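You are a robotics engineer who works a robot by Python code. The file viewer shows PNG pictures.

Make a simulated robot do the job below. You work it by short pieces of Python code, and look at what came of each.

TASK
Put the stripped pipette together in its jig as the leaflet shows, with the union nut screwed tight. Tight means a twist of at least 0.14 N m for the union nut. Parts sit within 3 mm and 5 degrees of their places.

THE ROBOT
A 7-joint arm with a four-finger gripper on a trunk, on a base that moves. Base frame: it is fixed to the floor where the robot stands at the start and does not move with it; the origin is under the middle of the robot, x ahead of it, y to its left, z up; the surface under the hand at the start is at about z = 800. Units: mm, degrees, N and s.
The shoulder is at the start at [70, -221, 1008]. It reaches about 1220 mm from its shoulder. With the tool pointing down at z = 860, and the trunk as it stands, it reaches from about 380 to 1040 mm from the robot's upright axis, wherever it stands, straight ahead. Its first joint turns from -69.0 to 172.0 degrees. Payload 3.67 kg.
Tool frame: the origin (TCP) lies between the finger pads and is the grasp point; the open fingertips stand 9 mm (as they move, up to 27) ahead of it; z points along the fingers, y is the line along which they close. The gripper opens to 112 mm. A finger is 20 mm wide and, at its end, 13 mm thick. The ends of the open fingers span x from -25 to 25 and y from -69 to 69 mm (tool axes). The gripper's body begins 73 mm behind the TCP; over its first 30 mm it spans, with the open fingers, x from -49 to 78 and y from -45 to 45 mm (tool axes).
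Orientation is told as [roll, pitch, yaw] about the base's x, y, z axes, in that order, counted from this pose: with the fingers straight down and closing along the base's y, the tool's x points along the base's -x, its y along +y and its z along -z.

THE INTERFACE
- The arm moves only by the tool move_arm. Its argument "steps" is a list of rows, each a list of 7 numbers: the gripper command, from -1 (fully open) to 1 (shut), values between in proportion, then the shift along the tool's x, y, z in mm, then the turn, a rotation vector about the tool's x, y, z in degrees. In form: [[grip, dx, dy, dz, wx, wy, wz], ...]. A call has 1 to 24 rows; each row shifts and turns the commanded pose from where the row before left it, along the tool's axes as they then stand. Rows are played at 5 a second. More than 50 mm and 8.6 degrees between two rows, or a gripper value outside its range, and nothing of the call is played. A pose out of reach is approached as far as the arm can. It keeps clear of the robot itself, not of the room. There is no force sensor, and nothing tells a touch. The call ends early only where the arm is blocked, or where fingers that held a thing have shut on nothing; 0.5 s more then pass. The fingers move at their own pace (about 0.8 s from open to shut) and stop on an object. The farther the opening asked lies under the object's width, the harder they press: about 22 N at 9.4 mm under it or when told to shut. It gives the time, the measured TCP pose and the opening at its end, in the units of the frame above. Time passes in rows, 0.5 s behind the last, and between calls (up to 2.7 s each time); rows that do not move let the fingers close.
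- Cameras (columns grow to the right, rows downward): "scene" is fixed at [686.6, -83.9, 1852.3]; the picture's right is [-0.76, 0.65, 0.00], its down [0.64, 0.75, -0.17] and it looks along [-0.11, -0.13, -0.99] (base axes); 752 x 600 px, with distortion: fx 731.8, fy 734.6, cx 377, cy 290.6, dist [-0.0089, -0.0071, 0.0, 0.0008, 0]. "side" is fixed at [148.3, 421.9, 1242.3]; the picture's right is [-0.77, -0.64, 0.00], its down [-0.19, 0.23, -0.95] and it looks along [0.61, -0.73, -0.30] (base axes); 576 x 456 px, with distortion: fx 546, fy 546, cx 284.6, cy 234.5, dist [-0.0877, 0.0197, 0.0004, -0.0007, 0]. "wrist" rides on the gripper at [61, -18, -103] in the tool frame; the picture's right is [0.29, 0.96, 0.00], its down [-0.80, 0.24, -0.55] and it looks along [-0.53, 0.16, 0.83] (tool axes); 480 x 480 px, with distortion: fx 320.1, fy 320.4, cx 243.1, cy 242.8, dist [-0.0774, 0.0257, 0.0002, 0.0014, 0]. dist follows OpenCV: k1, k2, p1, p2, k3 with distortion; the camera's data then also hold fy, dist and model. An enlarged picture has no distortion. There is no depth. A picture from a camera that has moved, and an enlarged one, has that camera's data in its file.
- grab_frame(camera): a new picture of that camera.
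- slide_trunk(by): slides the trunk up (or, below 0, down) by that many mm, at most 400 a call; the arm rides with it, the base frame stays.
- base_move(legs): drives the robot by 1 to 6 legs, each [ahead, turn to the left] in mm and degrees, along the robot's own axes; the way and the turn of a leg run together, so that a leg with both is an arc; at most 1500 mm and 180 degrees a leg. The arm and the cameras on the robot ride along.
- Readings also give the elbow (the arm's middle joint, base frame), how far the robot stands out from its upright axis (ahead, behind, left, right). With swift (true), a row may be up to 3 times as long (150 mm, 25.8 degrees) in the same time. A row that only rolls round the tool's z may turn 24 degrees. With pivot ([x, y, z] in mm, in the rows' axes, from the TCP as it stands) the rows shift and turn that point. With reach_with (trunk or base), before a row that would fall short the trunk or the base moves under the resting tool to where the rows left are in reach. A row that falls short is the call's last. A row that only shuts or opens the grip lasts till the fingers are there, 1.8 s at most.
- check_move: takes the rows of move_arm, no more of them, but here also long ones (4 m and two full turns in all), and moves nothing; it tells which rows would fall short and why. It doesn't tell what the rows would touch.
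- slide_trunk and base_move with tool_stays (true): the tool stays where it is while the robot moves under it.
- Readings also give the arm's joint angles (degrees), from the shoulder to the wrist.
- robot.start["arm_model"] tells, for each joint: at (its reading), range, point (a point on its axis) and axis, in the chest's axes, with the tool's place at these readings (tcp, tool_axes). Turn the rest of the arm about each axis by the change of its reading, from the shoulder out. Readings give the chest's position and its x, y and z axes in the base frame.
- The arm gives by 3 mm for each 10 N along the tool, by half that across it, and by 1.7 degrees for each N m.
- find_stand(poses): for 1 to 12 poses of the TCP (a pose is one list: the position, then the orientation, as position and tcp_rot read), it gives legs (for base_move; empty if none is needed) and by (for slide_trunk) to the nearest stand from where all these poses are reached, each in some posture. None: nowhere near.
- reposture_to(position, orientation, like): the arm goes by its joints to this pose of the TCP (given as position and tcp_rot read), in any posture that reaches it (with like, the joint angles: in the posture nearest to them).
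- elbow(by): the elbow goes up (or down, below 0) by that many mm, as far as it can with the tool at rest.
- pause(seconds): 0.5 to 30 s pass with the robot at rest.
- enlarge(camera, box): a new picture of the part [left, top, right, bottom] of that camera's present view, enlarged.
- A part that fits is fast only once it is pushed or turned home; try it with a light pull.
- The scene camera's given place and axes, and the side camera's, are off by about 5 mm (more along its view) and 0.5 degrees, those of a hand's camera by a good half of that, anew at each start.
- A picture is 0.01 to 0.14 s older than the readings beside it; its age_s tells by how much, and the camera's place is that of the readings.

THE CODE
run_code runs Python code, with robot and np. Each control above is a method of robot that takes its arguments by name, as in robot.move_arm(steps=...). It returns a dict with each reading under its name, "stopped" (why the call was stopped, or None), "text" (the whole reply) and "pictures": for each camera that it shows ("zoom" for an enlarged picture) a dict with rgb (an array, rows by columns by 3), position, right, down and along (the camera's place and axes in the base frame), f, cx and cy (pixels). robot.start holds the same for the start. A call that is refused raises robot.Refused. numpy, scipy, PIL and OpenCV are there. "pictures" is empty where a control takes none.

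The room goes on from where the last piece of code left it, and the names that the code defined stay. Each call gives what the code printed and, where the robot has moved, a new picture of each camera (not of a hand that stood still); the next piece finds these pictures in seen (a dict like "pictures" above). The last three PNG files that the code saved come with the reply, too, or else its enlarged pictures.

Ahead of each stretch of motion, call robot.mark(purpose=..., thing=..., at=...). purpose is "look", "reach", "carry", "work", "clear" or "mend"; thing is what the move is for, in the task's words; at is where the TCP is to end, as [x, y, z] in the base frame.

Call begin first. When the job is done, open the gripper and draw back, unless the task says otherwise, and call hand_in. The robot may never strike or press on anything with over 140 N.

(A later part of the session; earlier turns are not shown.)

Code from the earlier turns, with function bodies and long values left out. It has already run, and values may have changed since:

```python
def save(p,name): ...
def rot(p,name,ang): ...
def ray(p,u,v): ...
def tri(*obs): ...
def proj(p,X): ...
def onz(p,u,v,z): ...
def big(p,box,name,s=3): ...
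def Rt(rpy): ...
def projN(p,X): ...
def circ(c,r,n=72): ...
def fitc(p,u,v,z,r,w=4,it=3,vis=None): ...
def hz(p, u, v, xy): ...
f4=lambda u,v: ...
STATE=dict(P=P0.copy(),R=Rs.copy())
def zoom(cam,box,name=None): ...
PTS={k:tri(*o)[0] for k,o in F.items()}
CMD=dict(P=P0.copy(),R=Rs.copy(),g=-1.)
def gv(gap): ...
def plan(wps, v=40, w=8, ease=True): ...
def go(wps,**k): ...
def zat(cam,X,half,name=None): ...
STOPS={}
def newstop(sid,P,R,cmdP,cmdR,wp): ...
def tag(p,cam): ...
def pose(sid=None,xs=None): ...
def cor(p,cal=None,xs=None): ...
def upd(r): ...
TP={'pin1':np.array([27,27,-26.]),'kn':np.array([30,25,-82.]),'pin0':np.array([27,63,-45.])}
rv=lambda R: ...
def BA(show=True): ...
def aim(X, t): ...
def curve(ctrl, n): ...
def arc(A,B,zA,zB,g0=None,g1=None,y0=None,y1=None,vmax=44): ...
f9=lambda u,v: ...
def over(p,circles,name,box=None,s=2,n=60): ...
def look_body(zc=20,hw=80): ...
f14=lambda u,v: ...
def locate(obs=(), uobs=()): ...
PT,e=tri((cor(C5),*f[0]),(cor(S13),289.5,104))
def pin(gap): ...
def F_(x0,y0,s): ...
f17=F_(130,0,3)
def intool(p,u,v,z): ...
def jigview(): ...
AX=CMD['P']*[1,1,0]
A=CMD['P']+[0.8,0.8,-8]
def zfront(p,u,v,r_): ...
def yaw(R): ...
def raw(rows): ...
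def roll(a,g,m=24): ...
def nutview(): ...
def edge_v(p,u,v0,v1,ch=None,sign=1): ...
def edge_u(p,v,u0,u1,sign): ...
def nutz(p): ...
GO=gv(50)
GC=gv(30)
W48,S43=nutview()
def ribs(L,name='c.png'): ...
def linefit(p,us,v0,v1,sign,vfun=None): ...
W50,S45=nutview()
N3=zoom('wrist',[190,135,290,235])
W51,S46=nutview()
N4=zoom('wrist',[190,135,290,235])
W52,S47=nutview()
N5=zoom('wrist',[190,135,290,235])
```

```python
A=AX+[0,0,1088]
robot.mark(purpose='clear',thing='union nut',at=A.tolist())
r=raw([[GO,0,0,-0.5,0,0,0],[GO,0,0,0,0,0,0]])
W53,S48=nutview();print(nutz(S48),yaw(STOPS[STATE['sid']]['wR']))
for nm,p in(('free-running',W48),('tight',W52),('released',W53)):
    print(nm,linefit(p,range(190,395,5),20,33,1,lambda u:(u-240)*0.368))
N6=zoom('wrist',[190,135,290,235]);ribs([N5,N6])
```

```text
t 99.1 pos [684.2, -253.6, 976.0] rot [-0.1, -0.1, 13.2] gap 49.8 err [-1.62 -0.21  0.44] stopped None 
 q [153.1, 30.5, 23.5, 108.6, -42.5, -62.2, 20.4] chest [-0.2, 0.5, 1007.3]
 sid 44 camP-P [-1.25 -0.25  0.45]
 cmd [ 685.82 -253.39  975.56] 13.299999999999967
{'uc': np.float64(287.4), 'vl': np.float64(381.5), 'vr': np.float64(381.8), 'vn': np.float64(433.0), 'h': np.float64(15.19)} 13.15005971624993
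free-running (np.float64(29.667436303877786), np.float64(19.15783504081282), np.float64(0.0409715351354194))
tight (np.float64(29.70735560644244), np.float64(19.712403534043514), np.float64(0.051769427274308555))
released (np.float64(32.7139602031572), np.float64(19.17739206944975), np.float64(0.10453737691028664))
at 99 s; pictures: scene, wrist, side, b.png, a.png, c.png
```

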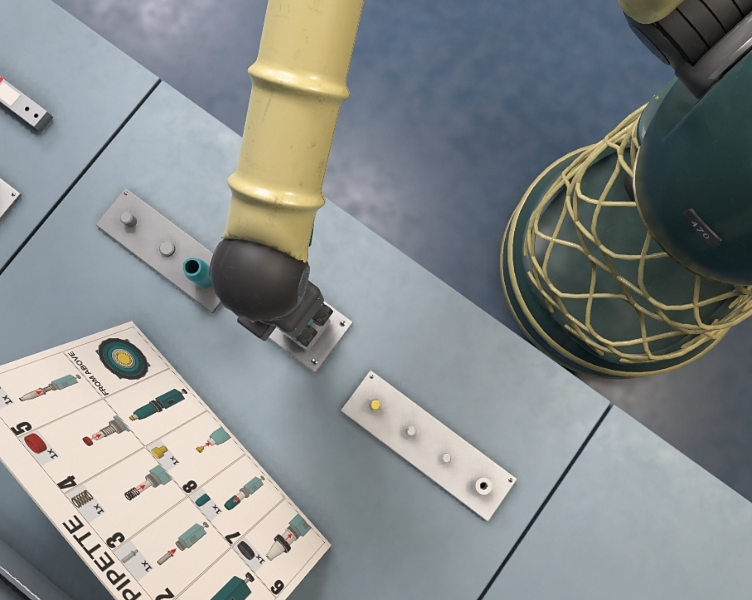

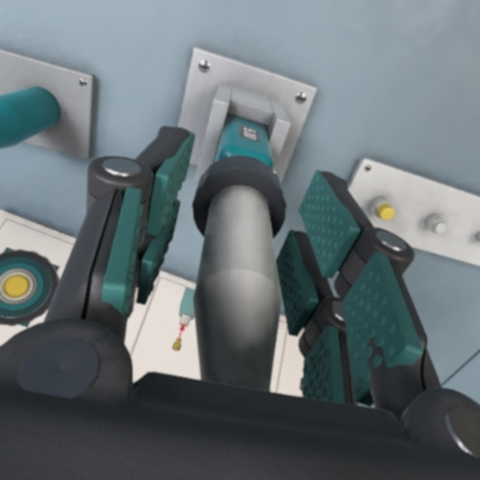

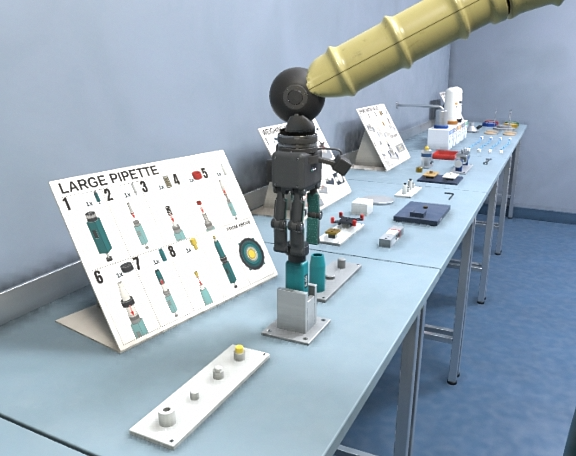

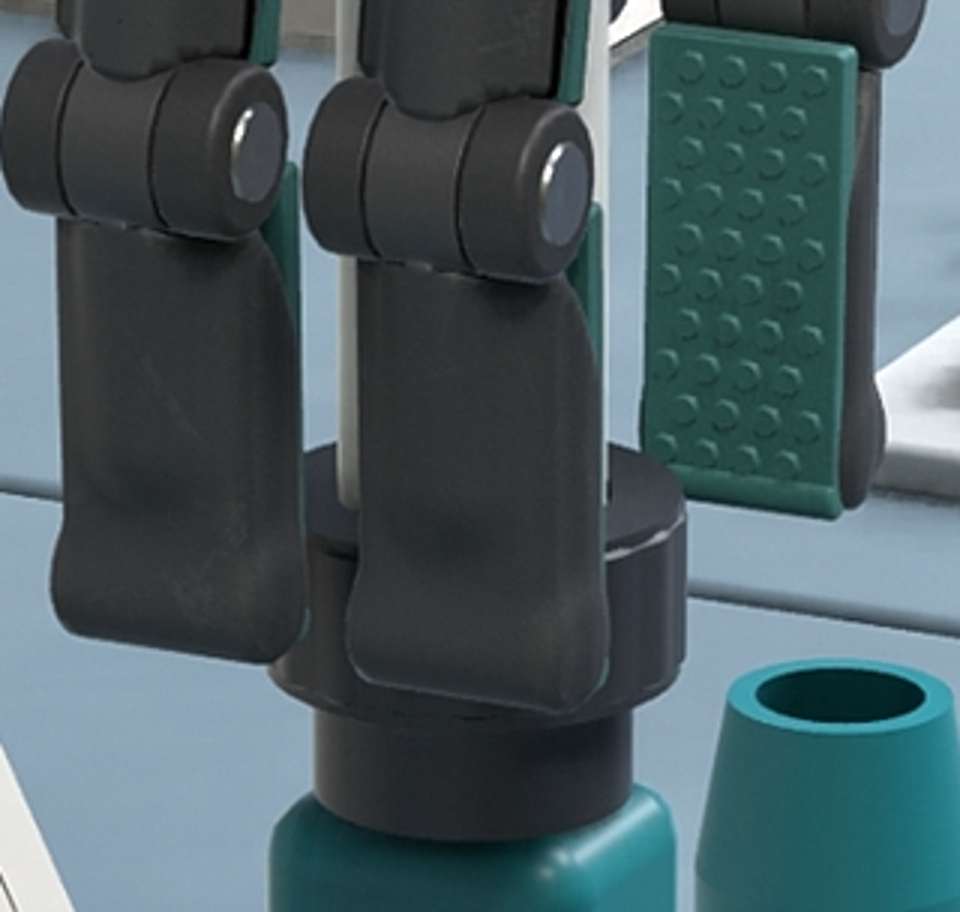

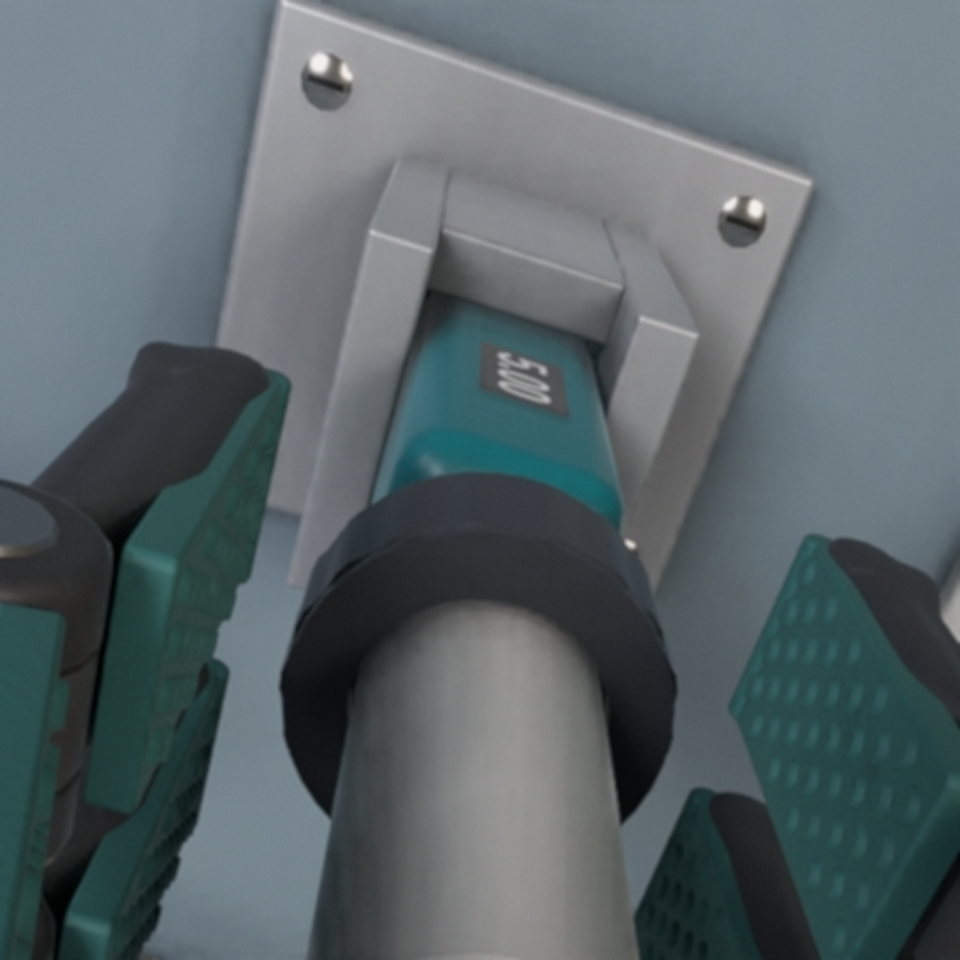

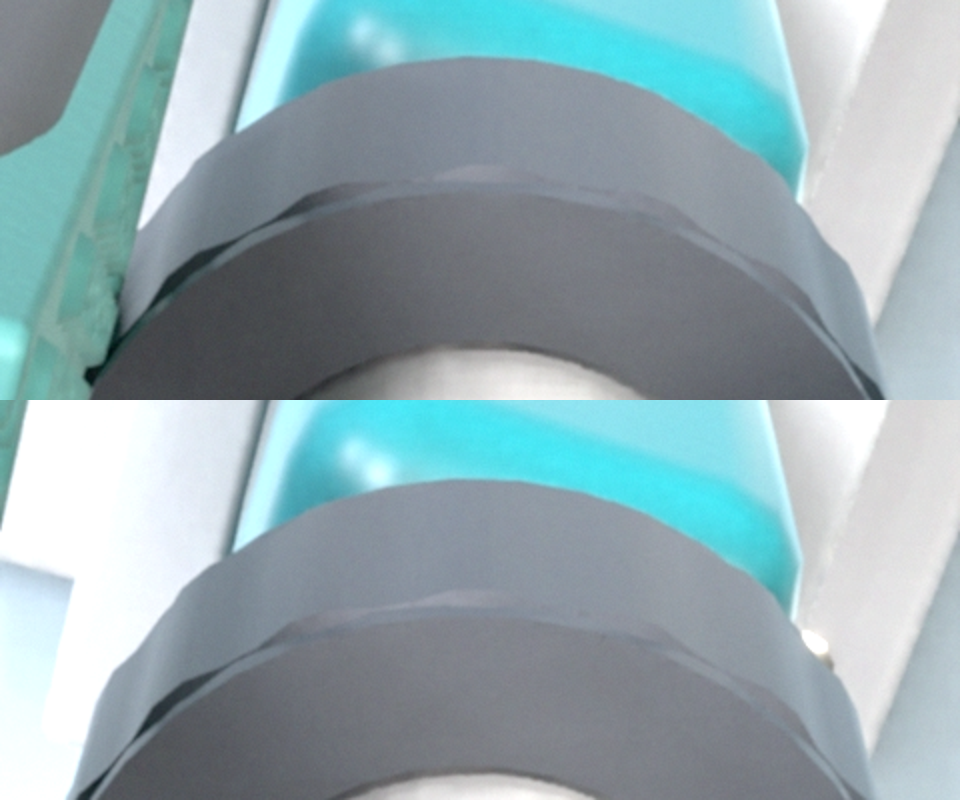

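```python
AX=CMD['P']*[1,1,0];A=AX+[0,0,1088]
r=go([(CMD['P']+[0,0,15],None,None),(A,None,None,33)])
T=np.array([*PTS['sleeve'][:2],922])+[1.2,0.3,0]
robot.mark(purpose='reach',thing='ejector sleeve',at=[float(T[0]),float(T[1]),863.])
r=go(arc(A,T,1115,1030))
W54=zat('wrist',PTS['sleeve']-[0,0,30],90);big(W54,(0,0,480,480),'a.png',2)
S49=zat('side',PTS['body']+[0,0,35],64);big(S49,(0,0,576,454),'b.png',2)
C9=zoom('scene',[235,260,360,360],'c.png')
fs=fitc(cor(W54),*proj(cor(W54),PTS['sleeve']),882.3,9.4,w=12,it=6);print(fs)
P,R=locate([('sleeve',W54,*fs[0],0.7)]);print(R.T@(PTS['sleeve']-P))
f=fitc(cor(C9),288,233,1048.5,7.5,w=8,it=5);print(f,onz(cor(C9),*f[0],1048.5))
```

```text
t 100.3 pos [684.1, -254.2, 1089.4] rot [0.0, -0.1, 13.2] gap 49.8 err [-1.72 -0.81  1.4 ] stopped None 
 q [158.6, 30.0, 26.1, 102.1, -37.2, -73.2, 16.8] chest [0.1, -1.0, 1006.1]
 sid 45 camP-P [0.67 0.25 1.1 ]
t 102.5 pos [751.3, -401.1, 925.6] rot [-0.1, 0.0, 13.2] gap 49.8 err [-0.3   1.25  3.6 ] stopped None 
 q [146.5, 37.9, 18.2, 96.9, -47.3, -64.0, 7.7] chest [-0.1, -1.0, 1006.2]
 sid 46 camP-P [-0.98  0.93  0.24]
(array([241.34, 302.85]), np.float64(18.864191966542176), np.float64(0.005813967829122468), np.int64(72))
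located [ 750.94 -401.59  925.57] vs cmd [-0.66  0.76  3.57] res [-0.2  -0.13]
[ 0.73 -0.84 43.24]
(array([286.54, 234.97]), np.float64(15.05544473661811), np.float64(0.007081772430032718), np.int64(70)) [ 685.2  -253.65 1048.5 ]
at 102 s; pictures: scene, wrist, side, a.png, b.png, c.png
```

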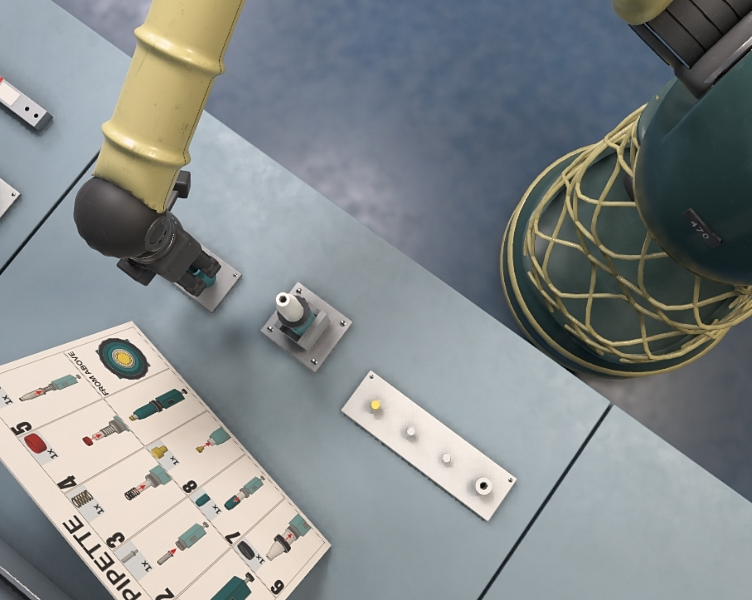

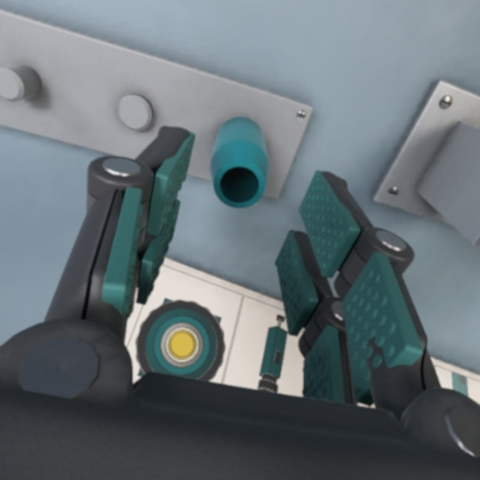

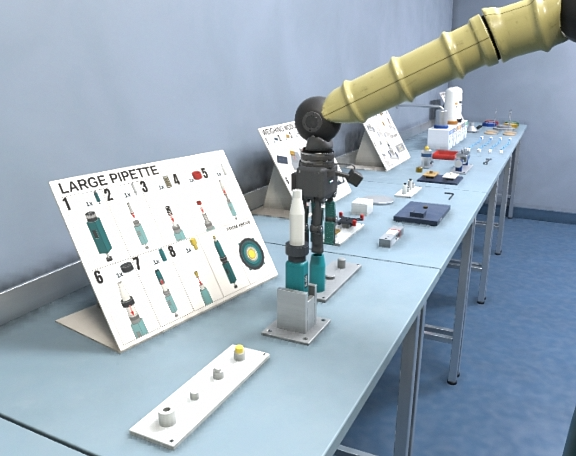

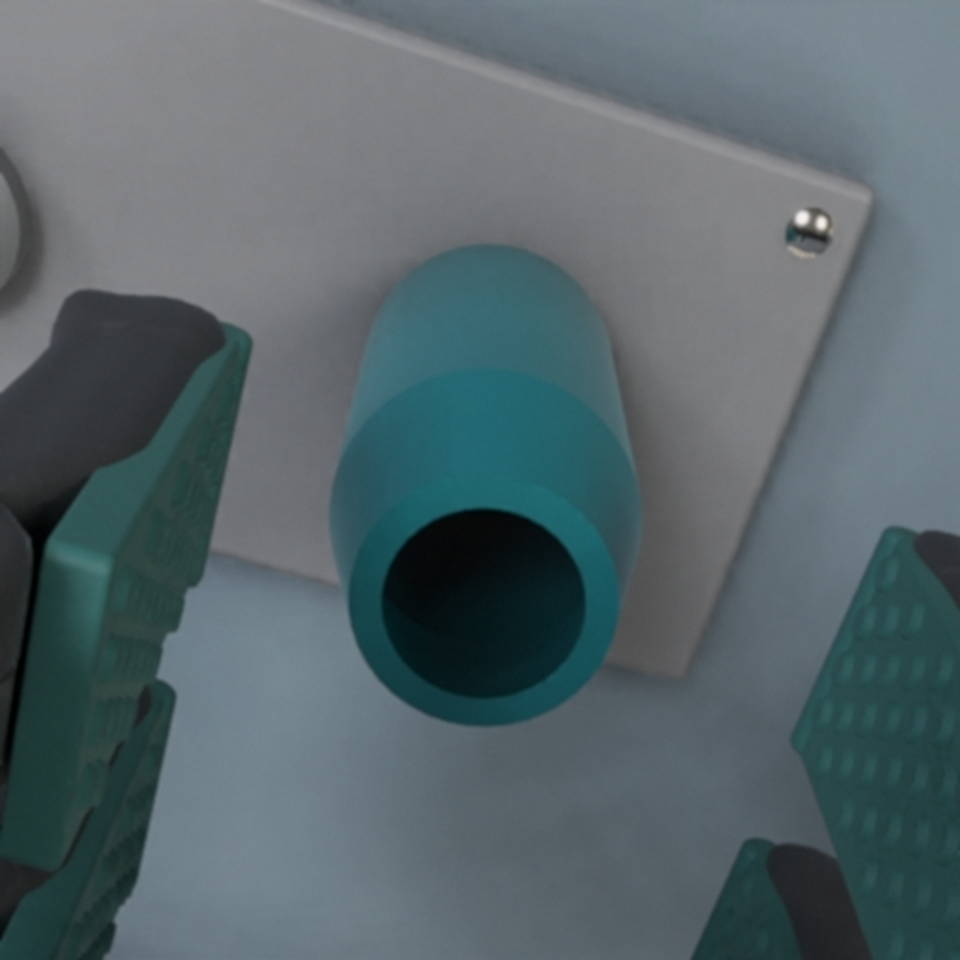

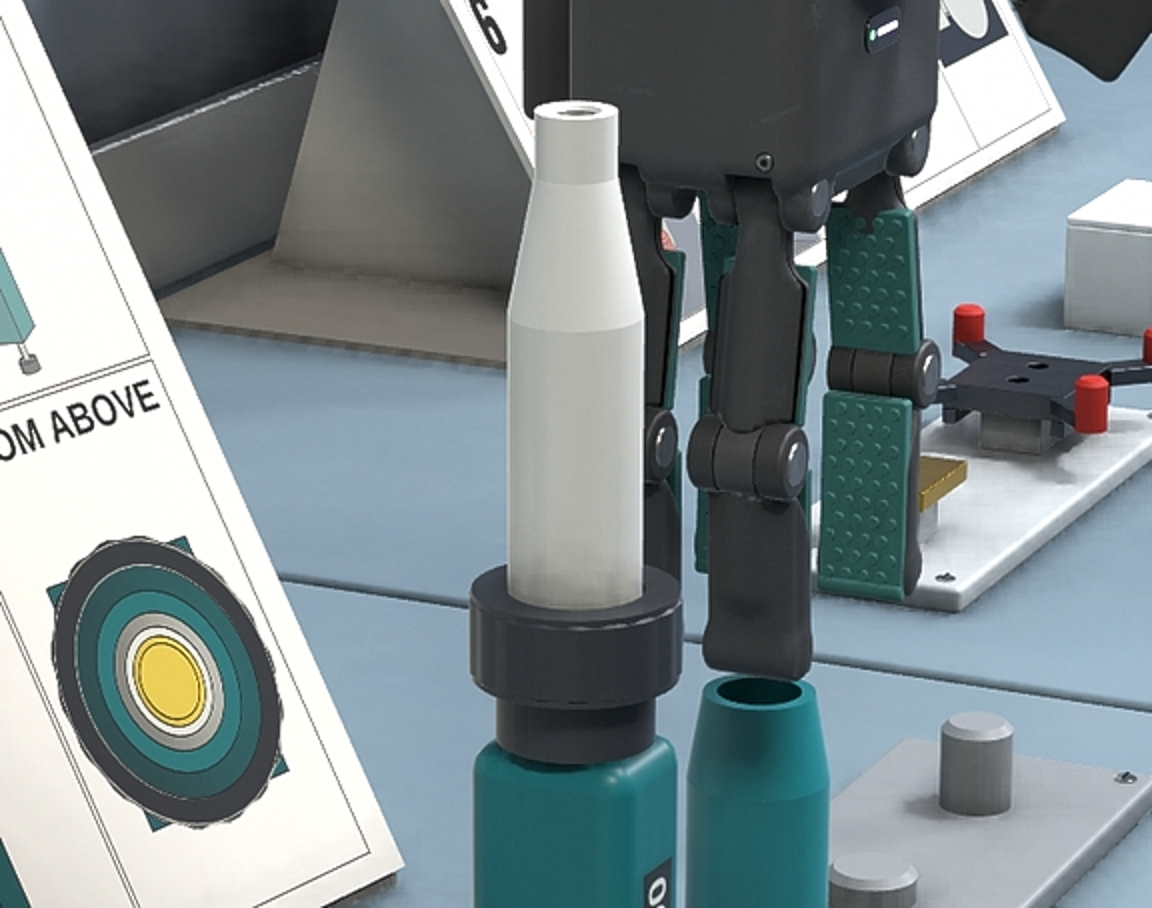

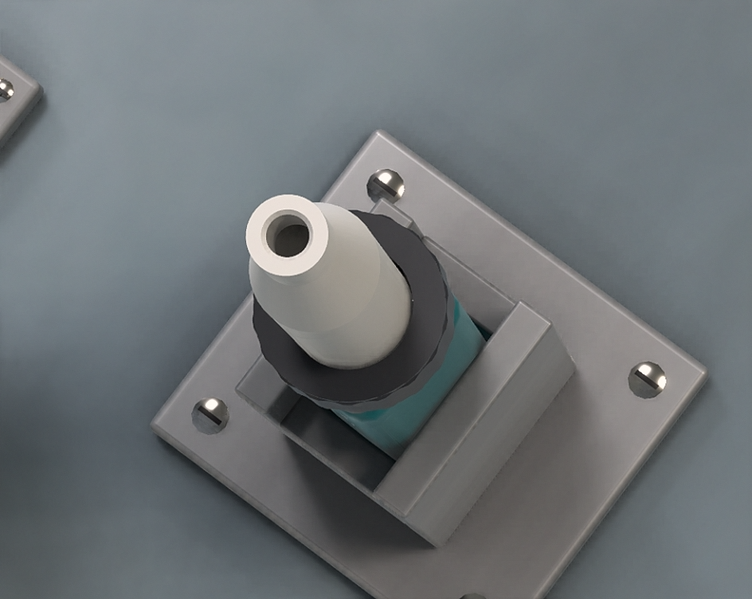

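```python
CT2=np.array([685.2,-253.65,1048.5])
T=CMD['P']*[1,1,0]+[-0.2,-0.6,862.5]
r=go([(T+[0,0,45],None,None),(T+[0,0,9],None,gv(44),18),(T,None,gv(39),4.5),(None,None,gv(32)),(None,None,gv(18)),(None,None,None)])
W55=zoom('wrist',[140,120,340,320]);big(W55,(0,0,480,480),'c.png',2)
assert 27<r['finger_gap']<32
ZG=(STATE['P'][2]+STOPS[STATE['sid']]['wP'][2]-1)/2;print(ZG)
T=AX+[0.2,0,1086]
robot.mark(purpose='carry',thing='ejector sleeve',at=[float(T[0]),float(T[1]),1014.])
A=CMD['P']+[0,0,40]
wps=[(CMD['P']+[0,0,10],None,None),(A,None,None,15)]+arc(A,T+[0,0,36],1165,1165)+[(T+[0,0,26],None,None),(T,None,None,7)]
print([(round(np.linalg.norm((w[0]-AX)[:2])),round(w[0][2])) for w in wps])
r=go(wps)
W56=zoom('wrist',[160,40,320,200]);big(W56,(0,0,480,480),'a.png',2)
S50=zat('side',PT+[0,0,45],48);big(S50,(130,0,430,454),'b.png',3)
```

```text
t 104.9 pos [750.8, -402.8, 861.4] rot [0.0, 0.2, 13.2] gap 29.4 err [-0.6   0.15 -1.1 ] stopped None 
 q [142.4, 38.6, 17.8, 98.5, -50.1, -59.1, 9.3] chest [-0.0, -1.1, 1005.9]
 sid 47 camP-P [0.46 0.84 1.75]
861.7769878878607
[(163, 872), (163, 902), (163, 924), (163, 959), (162, 1001), (160, 1043), (152, 1085), (135, 1123), (102, 1149), (61, 1159), (19, 1155), (1, 1136), (0, 1122), (0, 1112), (0, 1086)]
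t 109.1 pos [684.4, -254.7, 1085.1] rot [0.0, 0.2, 13.2] gap 29.4 err [-1.62 -1.31 -0.9 ] stopped None 
 q [158.3, 30.0, 26.0, 102.2, -37.3, -73.0, 16.8] chest [1.1, -0.4, 1009.0]
 sid 48 camP-P [0.62 0.28 0.85]
at 109 s; pictures: scene, wrist, side, c.png, a.png, b.png
```

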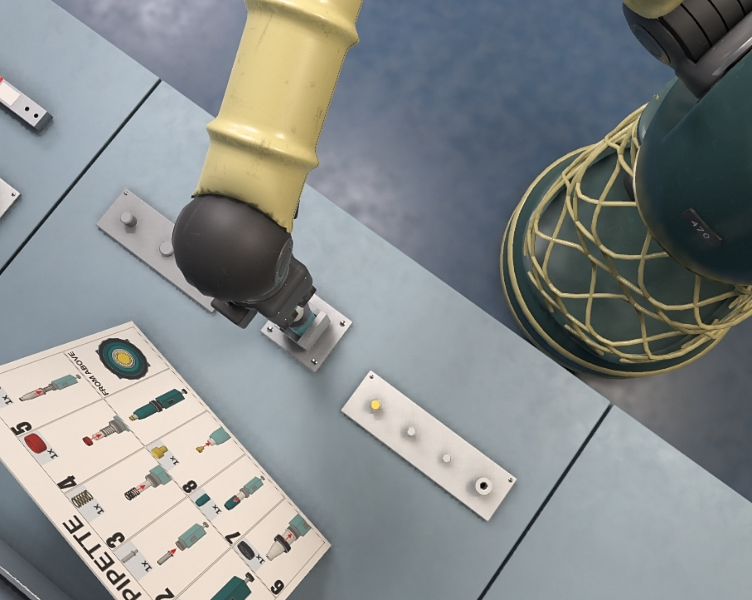

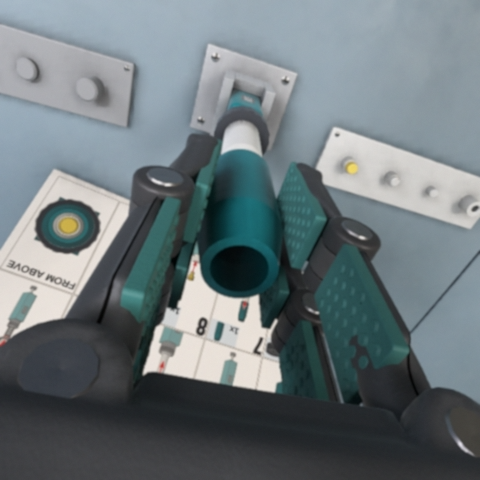

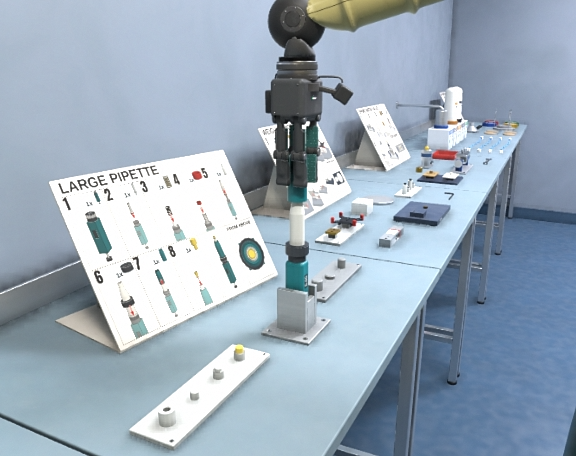

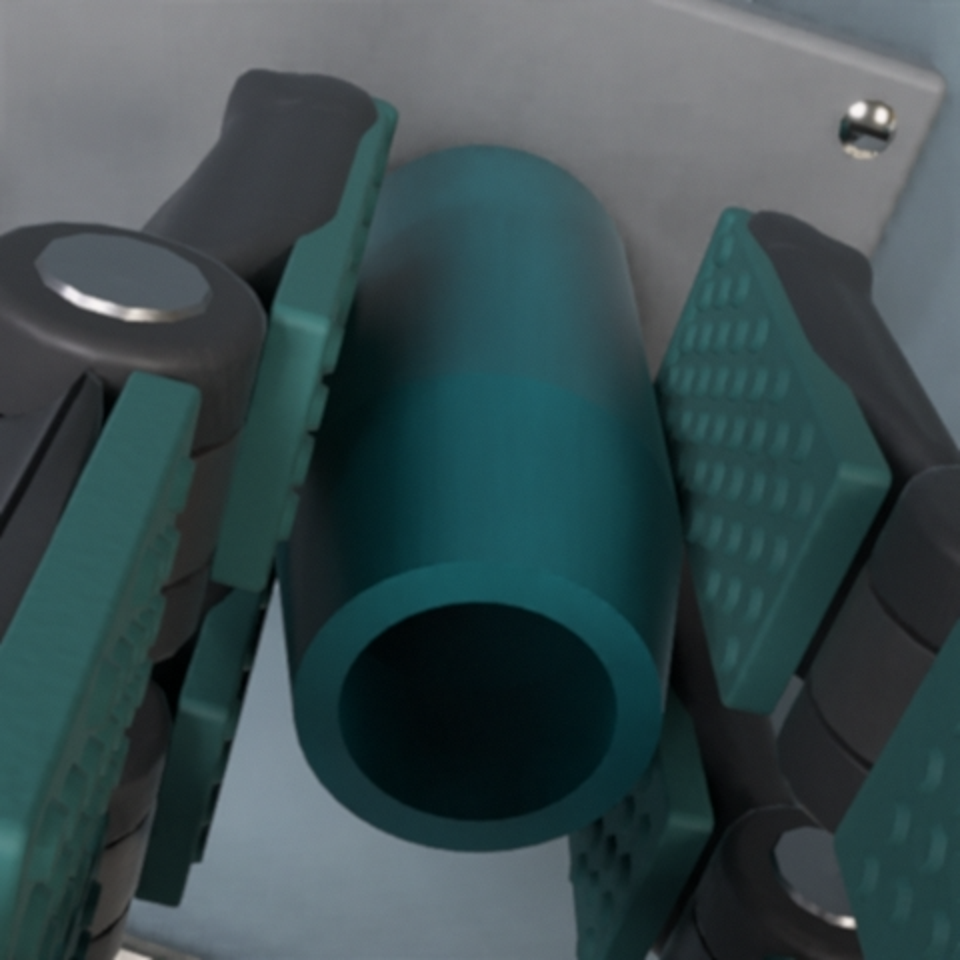

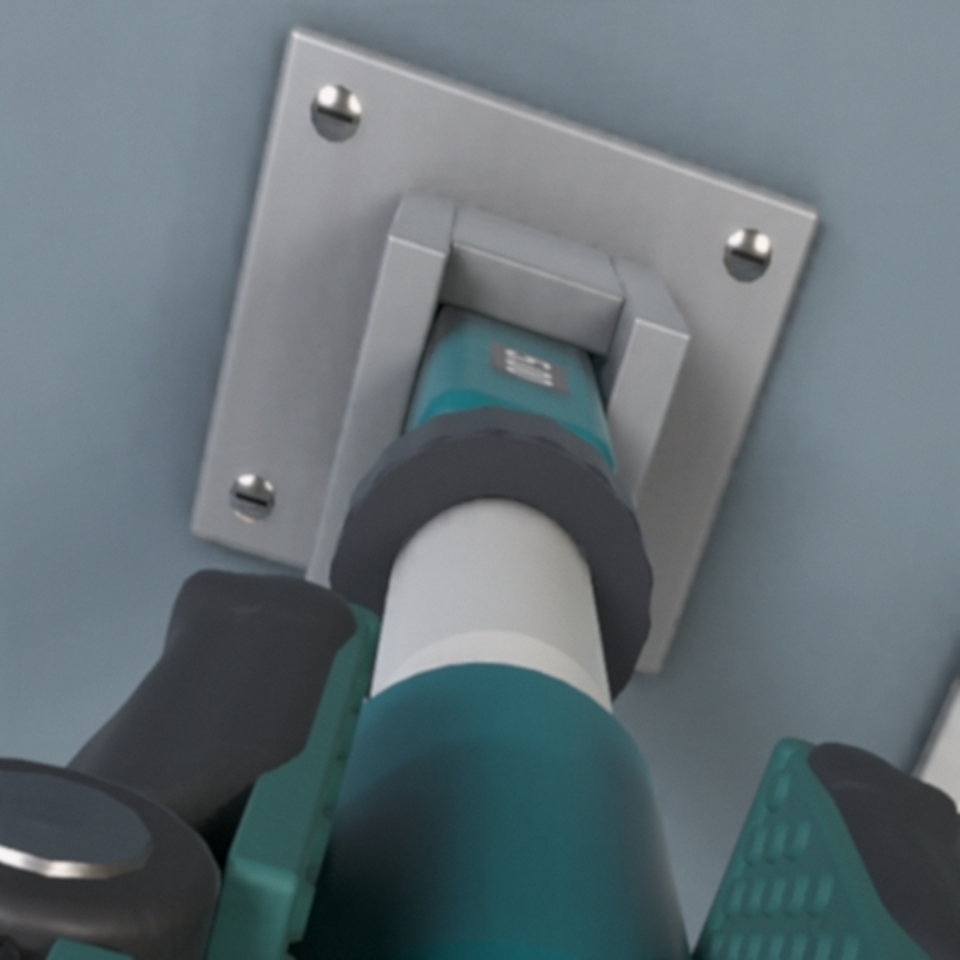

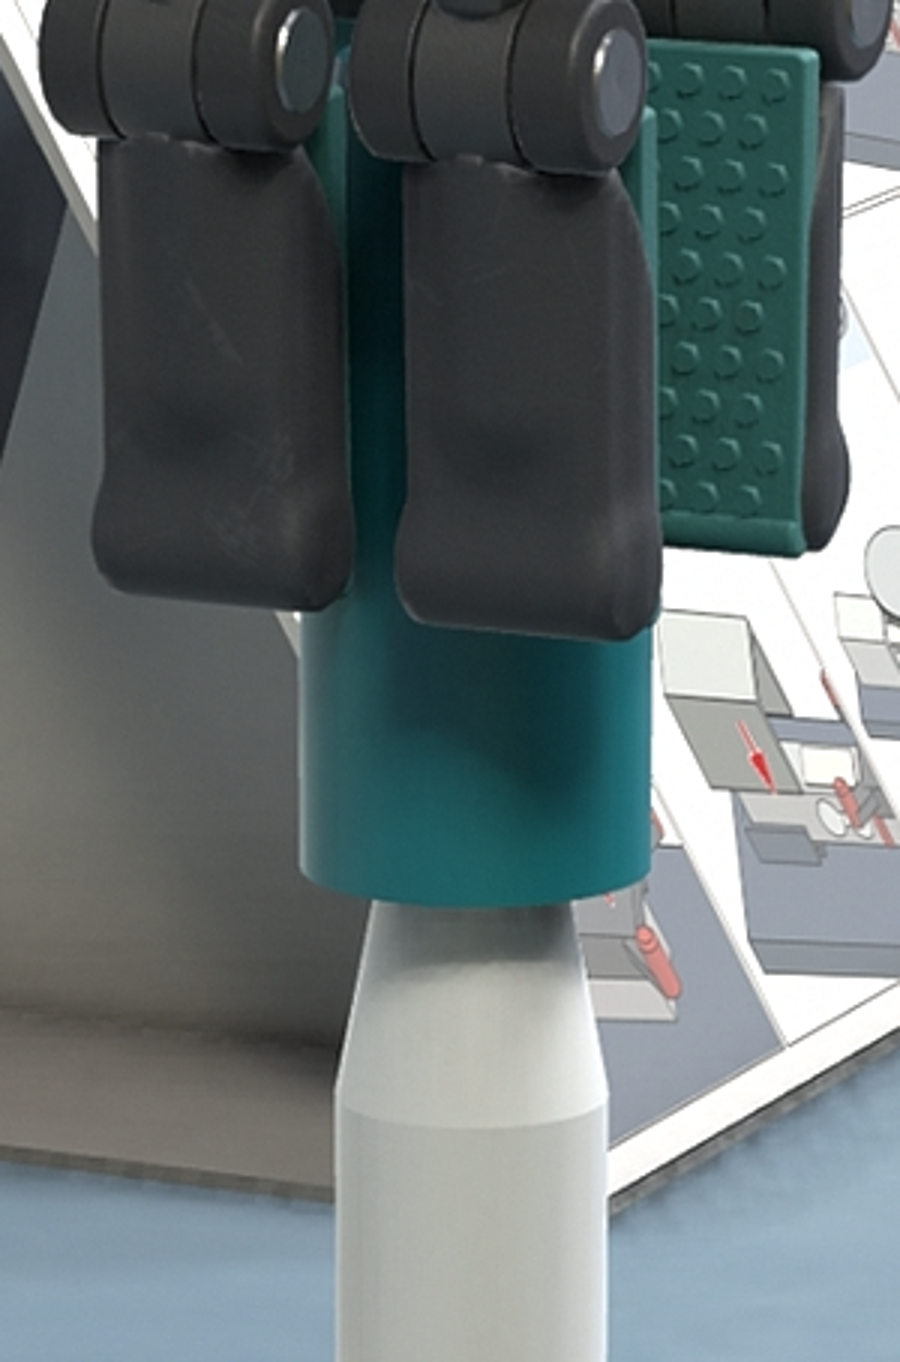

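```python
zb=hz(cor(S50),*f17(475,868),CT2[:2]);print(zb)
TP['tmp']=np.array([0,0.1,53.8])
P,R=locate([('j1',W56,168,56.3,1),('j4',W56,126,248.5,1),('j2',W56,373.7,127.3,1)],[('tmp',1,S50,*f17(475,868),1.)]);del TP['tmp']
c=P+R@np.array([0,0.1,53.8]);print(c)
d=np.array([685.0,-253.65])-c[:2];print(d);assert np.linalg.norm(d)<2
T=CMD['P']+[*(d*0.8),963-c[2]]
r=go([(np.array([*T[:2],CMD['P'][2]-8]),None,None),(T+[0,0,38],None,None,6),(T+[0,0,5],None,None,11),(T,None,None)])
W57=zoom('wrist',[140,120,340,320]);big(W57,(0,0,480,480),'a.png',2)
S51=zat('side',PTS['body']+[0,0,35],48);big(S51,(130,100,450,454),'b.png',3)
```

```text
[   0.06 1032.  ]
located [ 685.07 -253.8  1085.73] vs cmd [-0.95 -0.41 -0.27] res [-0.12 -0.08  0.02 -0.46  0.44  0.21  1.03  0.21]
[ 684.8  -253.76 1031.93]
[0.2  0.11]
t 111.2 pos [684.3, -252.9, 1018.9] rot [0.0, 0.2, 13.2] gap 29.4 err [-1.87  0.4   1.83] stopped None 
 q [155.5, 30.1, 24.1, 106.4, -39.8, -66.3, 18.6] chest [0.6, -0.6, 1005.9]
 sid 49 camP-P [-1.14 -0.51  0.54]
at 111 s; pictures: scene, wrist, side, a.png, b.png
```

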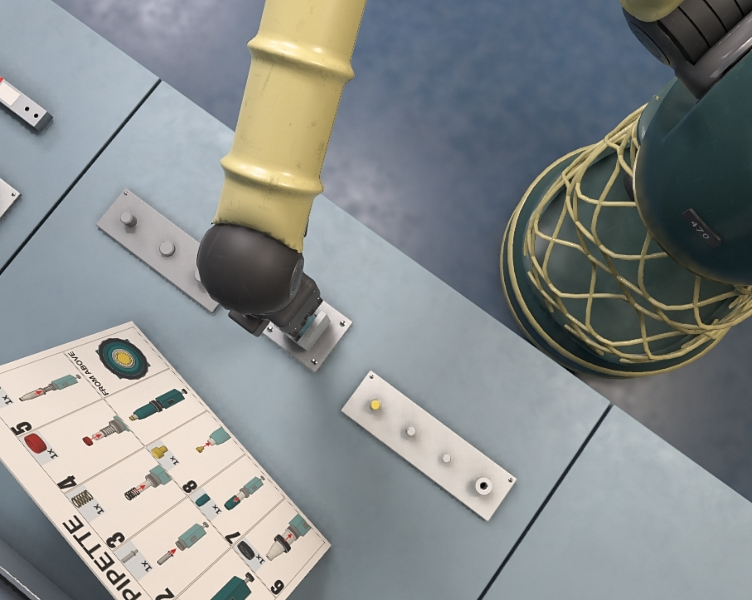

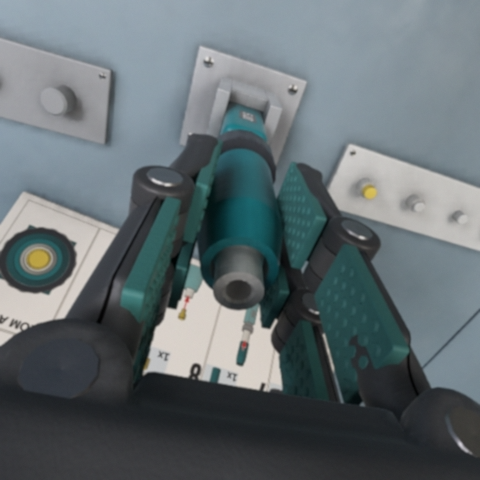

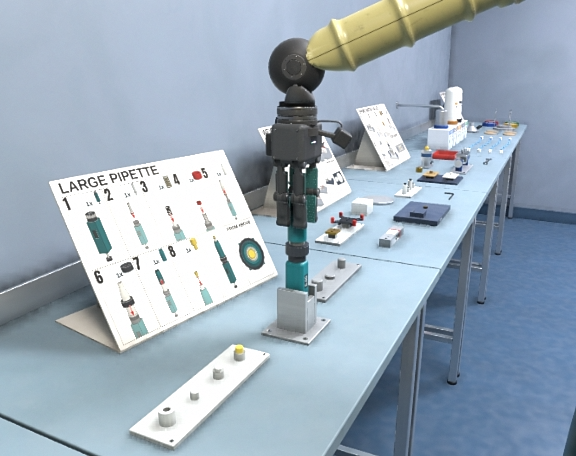

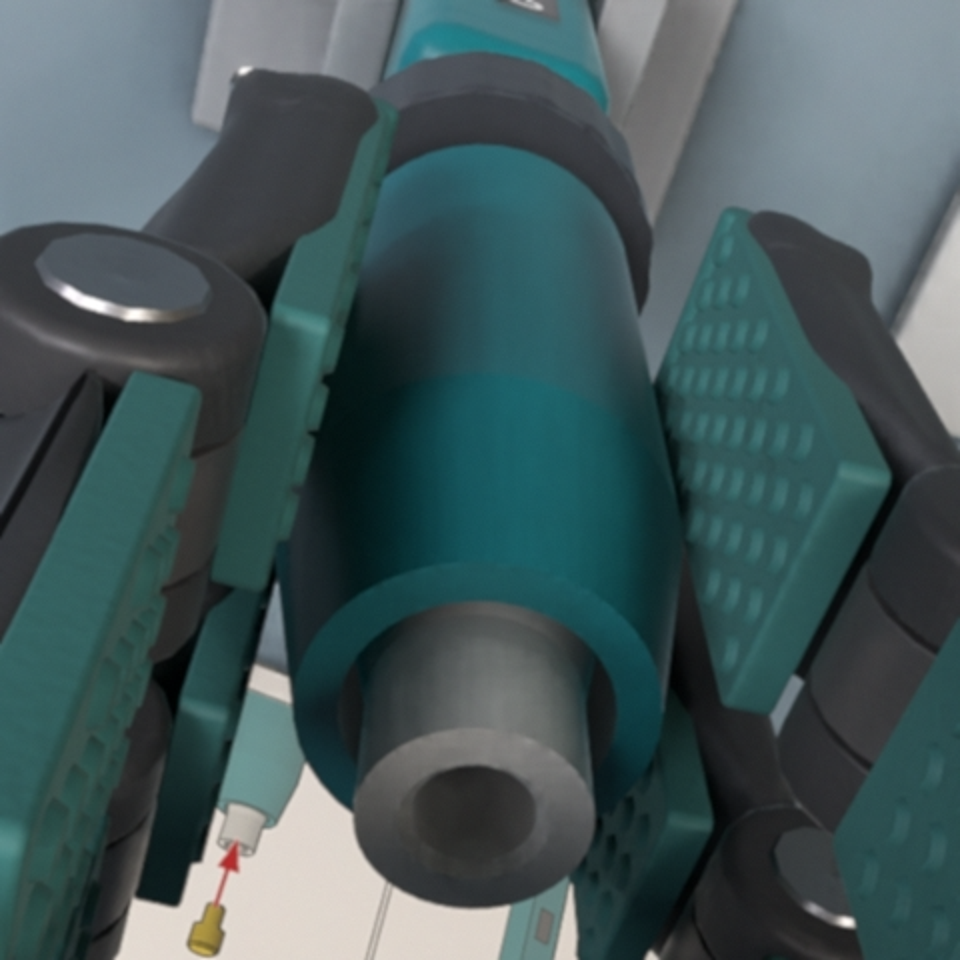

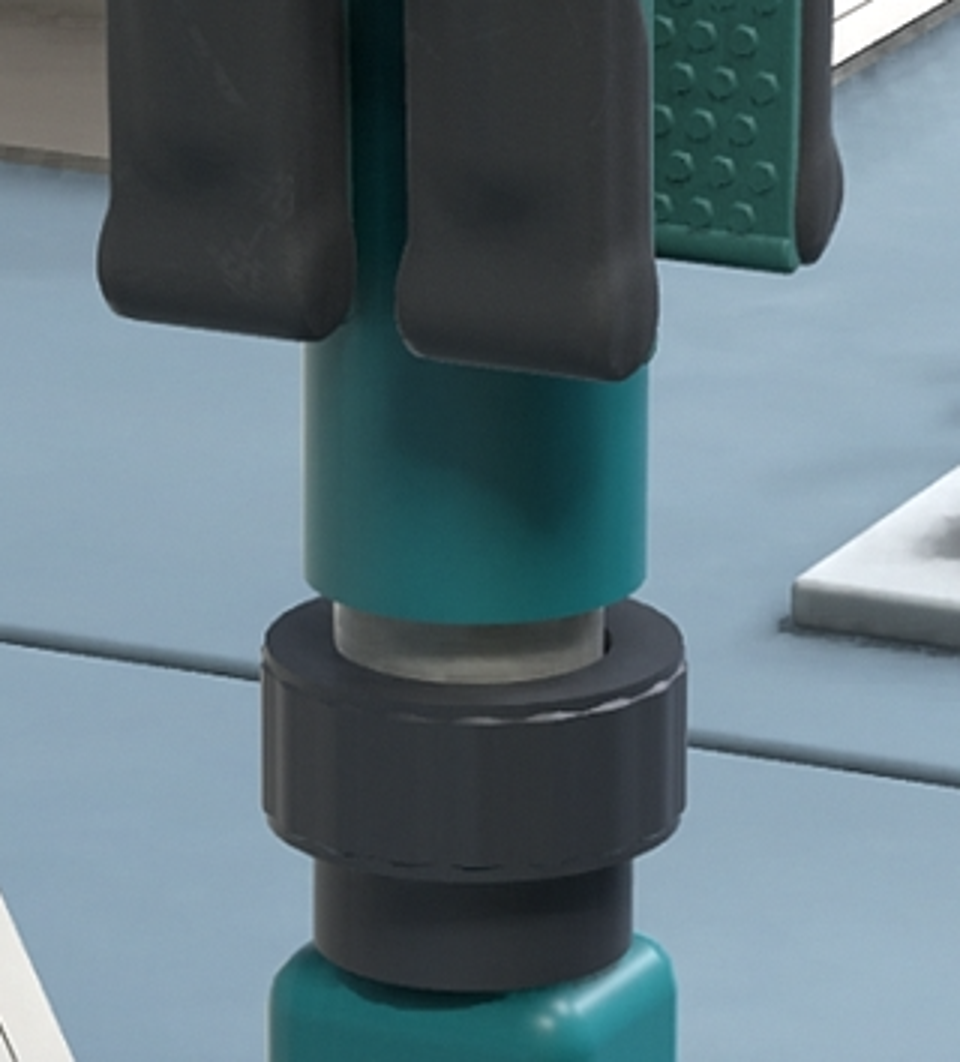

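```python
f51=F_(130,100,3);print(zfront(S51,*f51(475,625),16),zfront(S51,*f51(475,707),19.3))
T=CMD['P']+[0.1,0.1,-10]
robot.mark(purpose='work',thing='ejector sleeve',at=T.tolist())
r=go([(T,None,None,2.5)])
W58=zoom('wrist',[140,120,340,320]);big(W58,(0,0,480,480),'a.png',2)
S52=zat('side',PTS['body']+[0,0,35],48);big(S52,(130,100,450,454),'b.png',3)
```

```text
964.7809647173569 957.9769528378848
t 112.4 pos [685.1, -252.8, 1012.6] rot [0.0, 0.2, 13.2] gap 29.4 err [-1.17  0.4   5.53] stopped None 
 q [155.2, 30.0, 23.9, 106.6, -40.0, -65.7, 18.6] chest [0.5, 0.4, 1007.9]
 sid 50 camP-P [-1.18 -0.36  1.82]
at 112 s; pictures: scene, wrist, side, a.png, b.png
```

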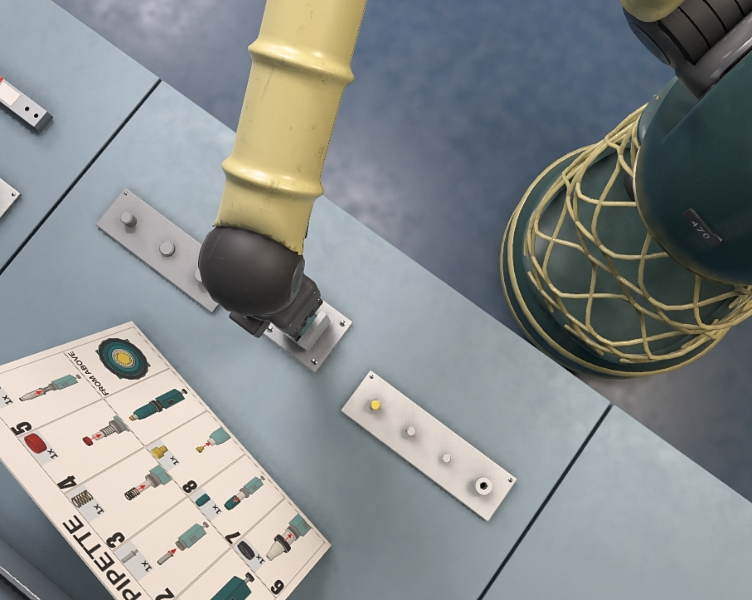

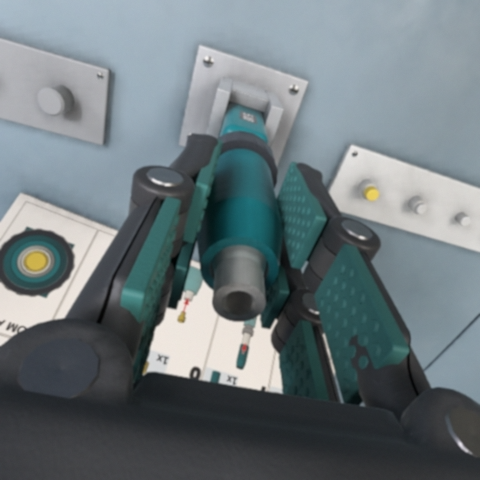

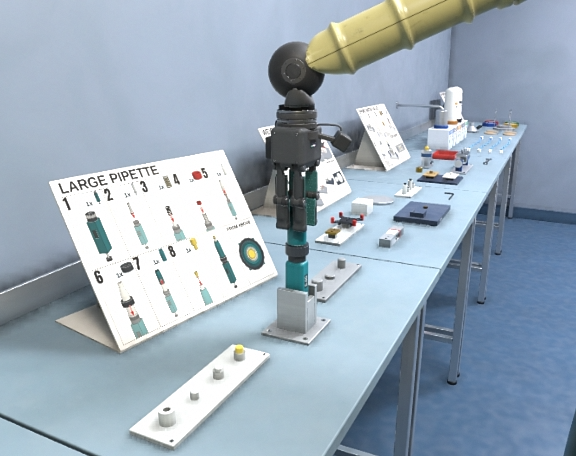

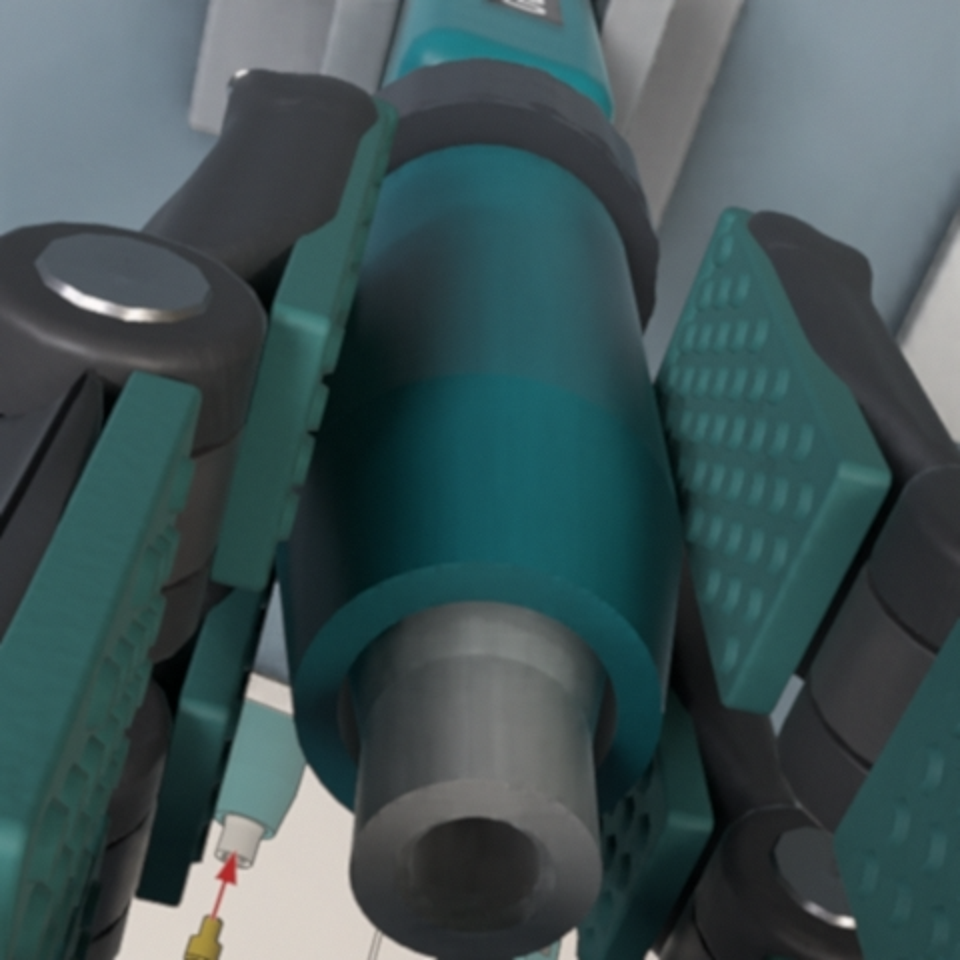

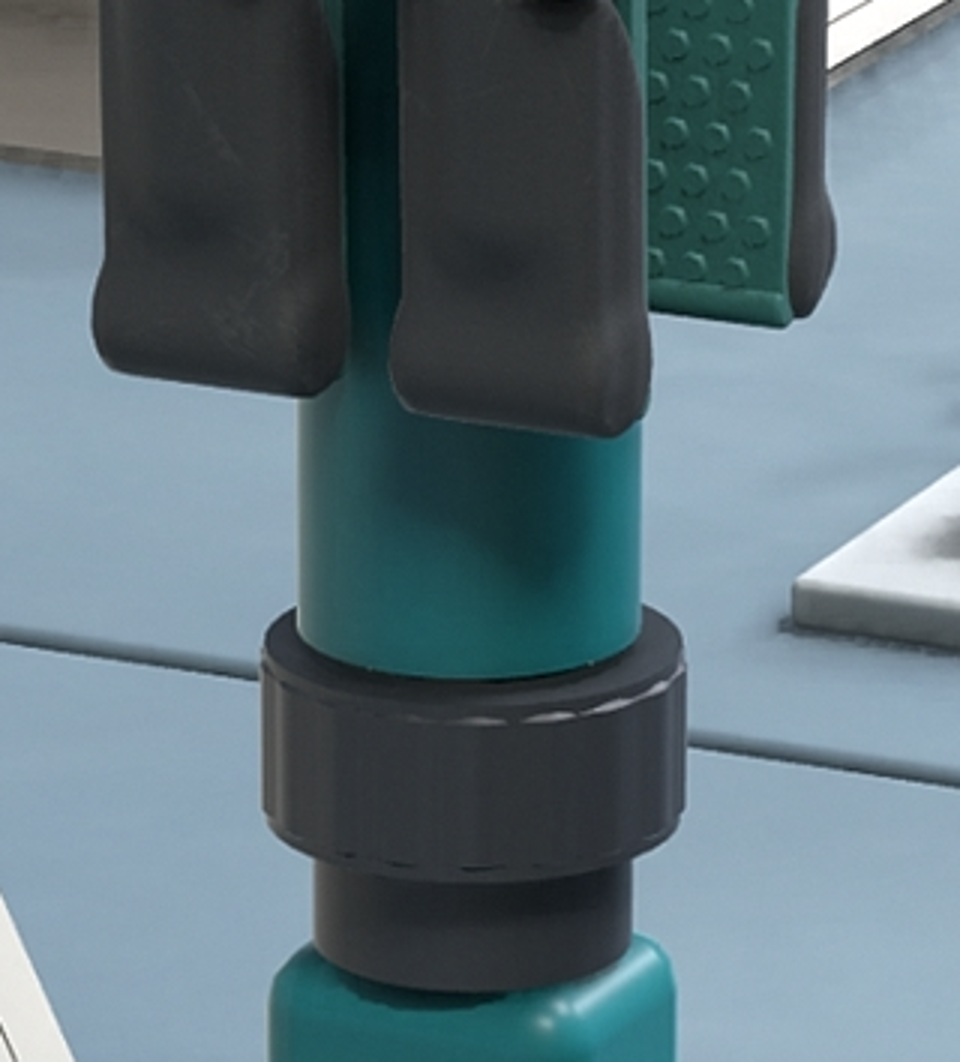

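```python
def slz(p): return round(zfront(p,287,edge_v(p,287,295,335,ch=1,sign=-1),16),2)
r=go([(CMD['P']+[0,0,-3],None,None,1.5)])
S53=zat('side',PTS['body']+[0,0,35],48);big(S53,(130,100,450,454),'b.png',3)
W59=zoom('wrist',[140,120,340,320]);big(W59,(0,0,480,480),'a.png',2)
print([slz(p) for p in(S51,S52,S53)],nutz(S52),nutz(S53))
```

```text
t 113.1 pos [684.6, -253.5, 1011.9] rot [0.0, 0.0, 13.3] gap 29.4 err [-1.67 -0.3   7.83] stopped None 
 q [155.2, 30.0, 23.9, 106.7, -40.1, -65.3, 18.7] chest [0.3, 0.5, 1007.9]
 sid 51 camP-P [-1.07  0.77  2.46]
[np.float64(959.17), np.float64(959.66), np.float64(959.69)] {'uc': np.float64(287.3), 'vl': np.float64(381.7), 'vr': np.float64(381.8), 'vn': np.float64(430.6), 'h': np.float64(14.45)} {'uc': np.float64(287.0), 'vl': np.float64(381.6), 'vr': np.float64(381.8), 'vn': np.float64(430.3), 'h': np.float64(14.38)}
at 113 s; pictures: scene, wrist, side, b.png, a.png
```

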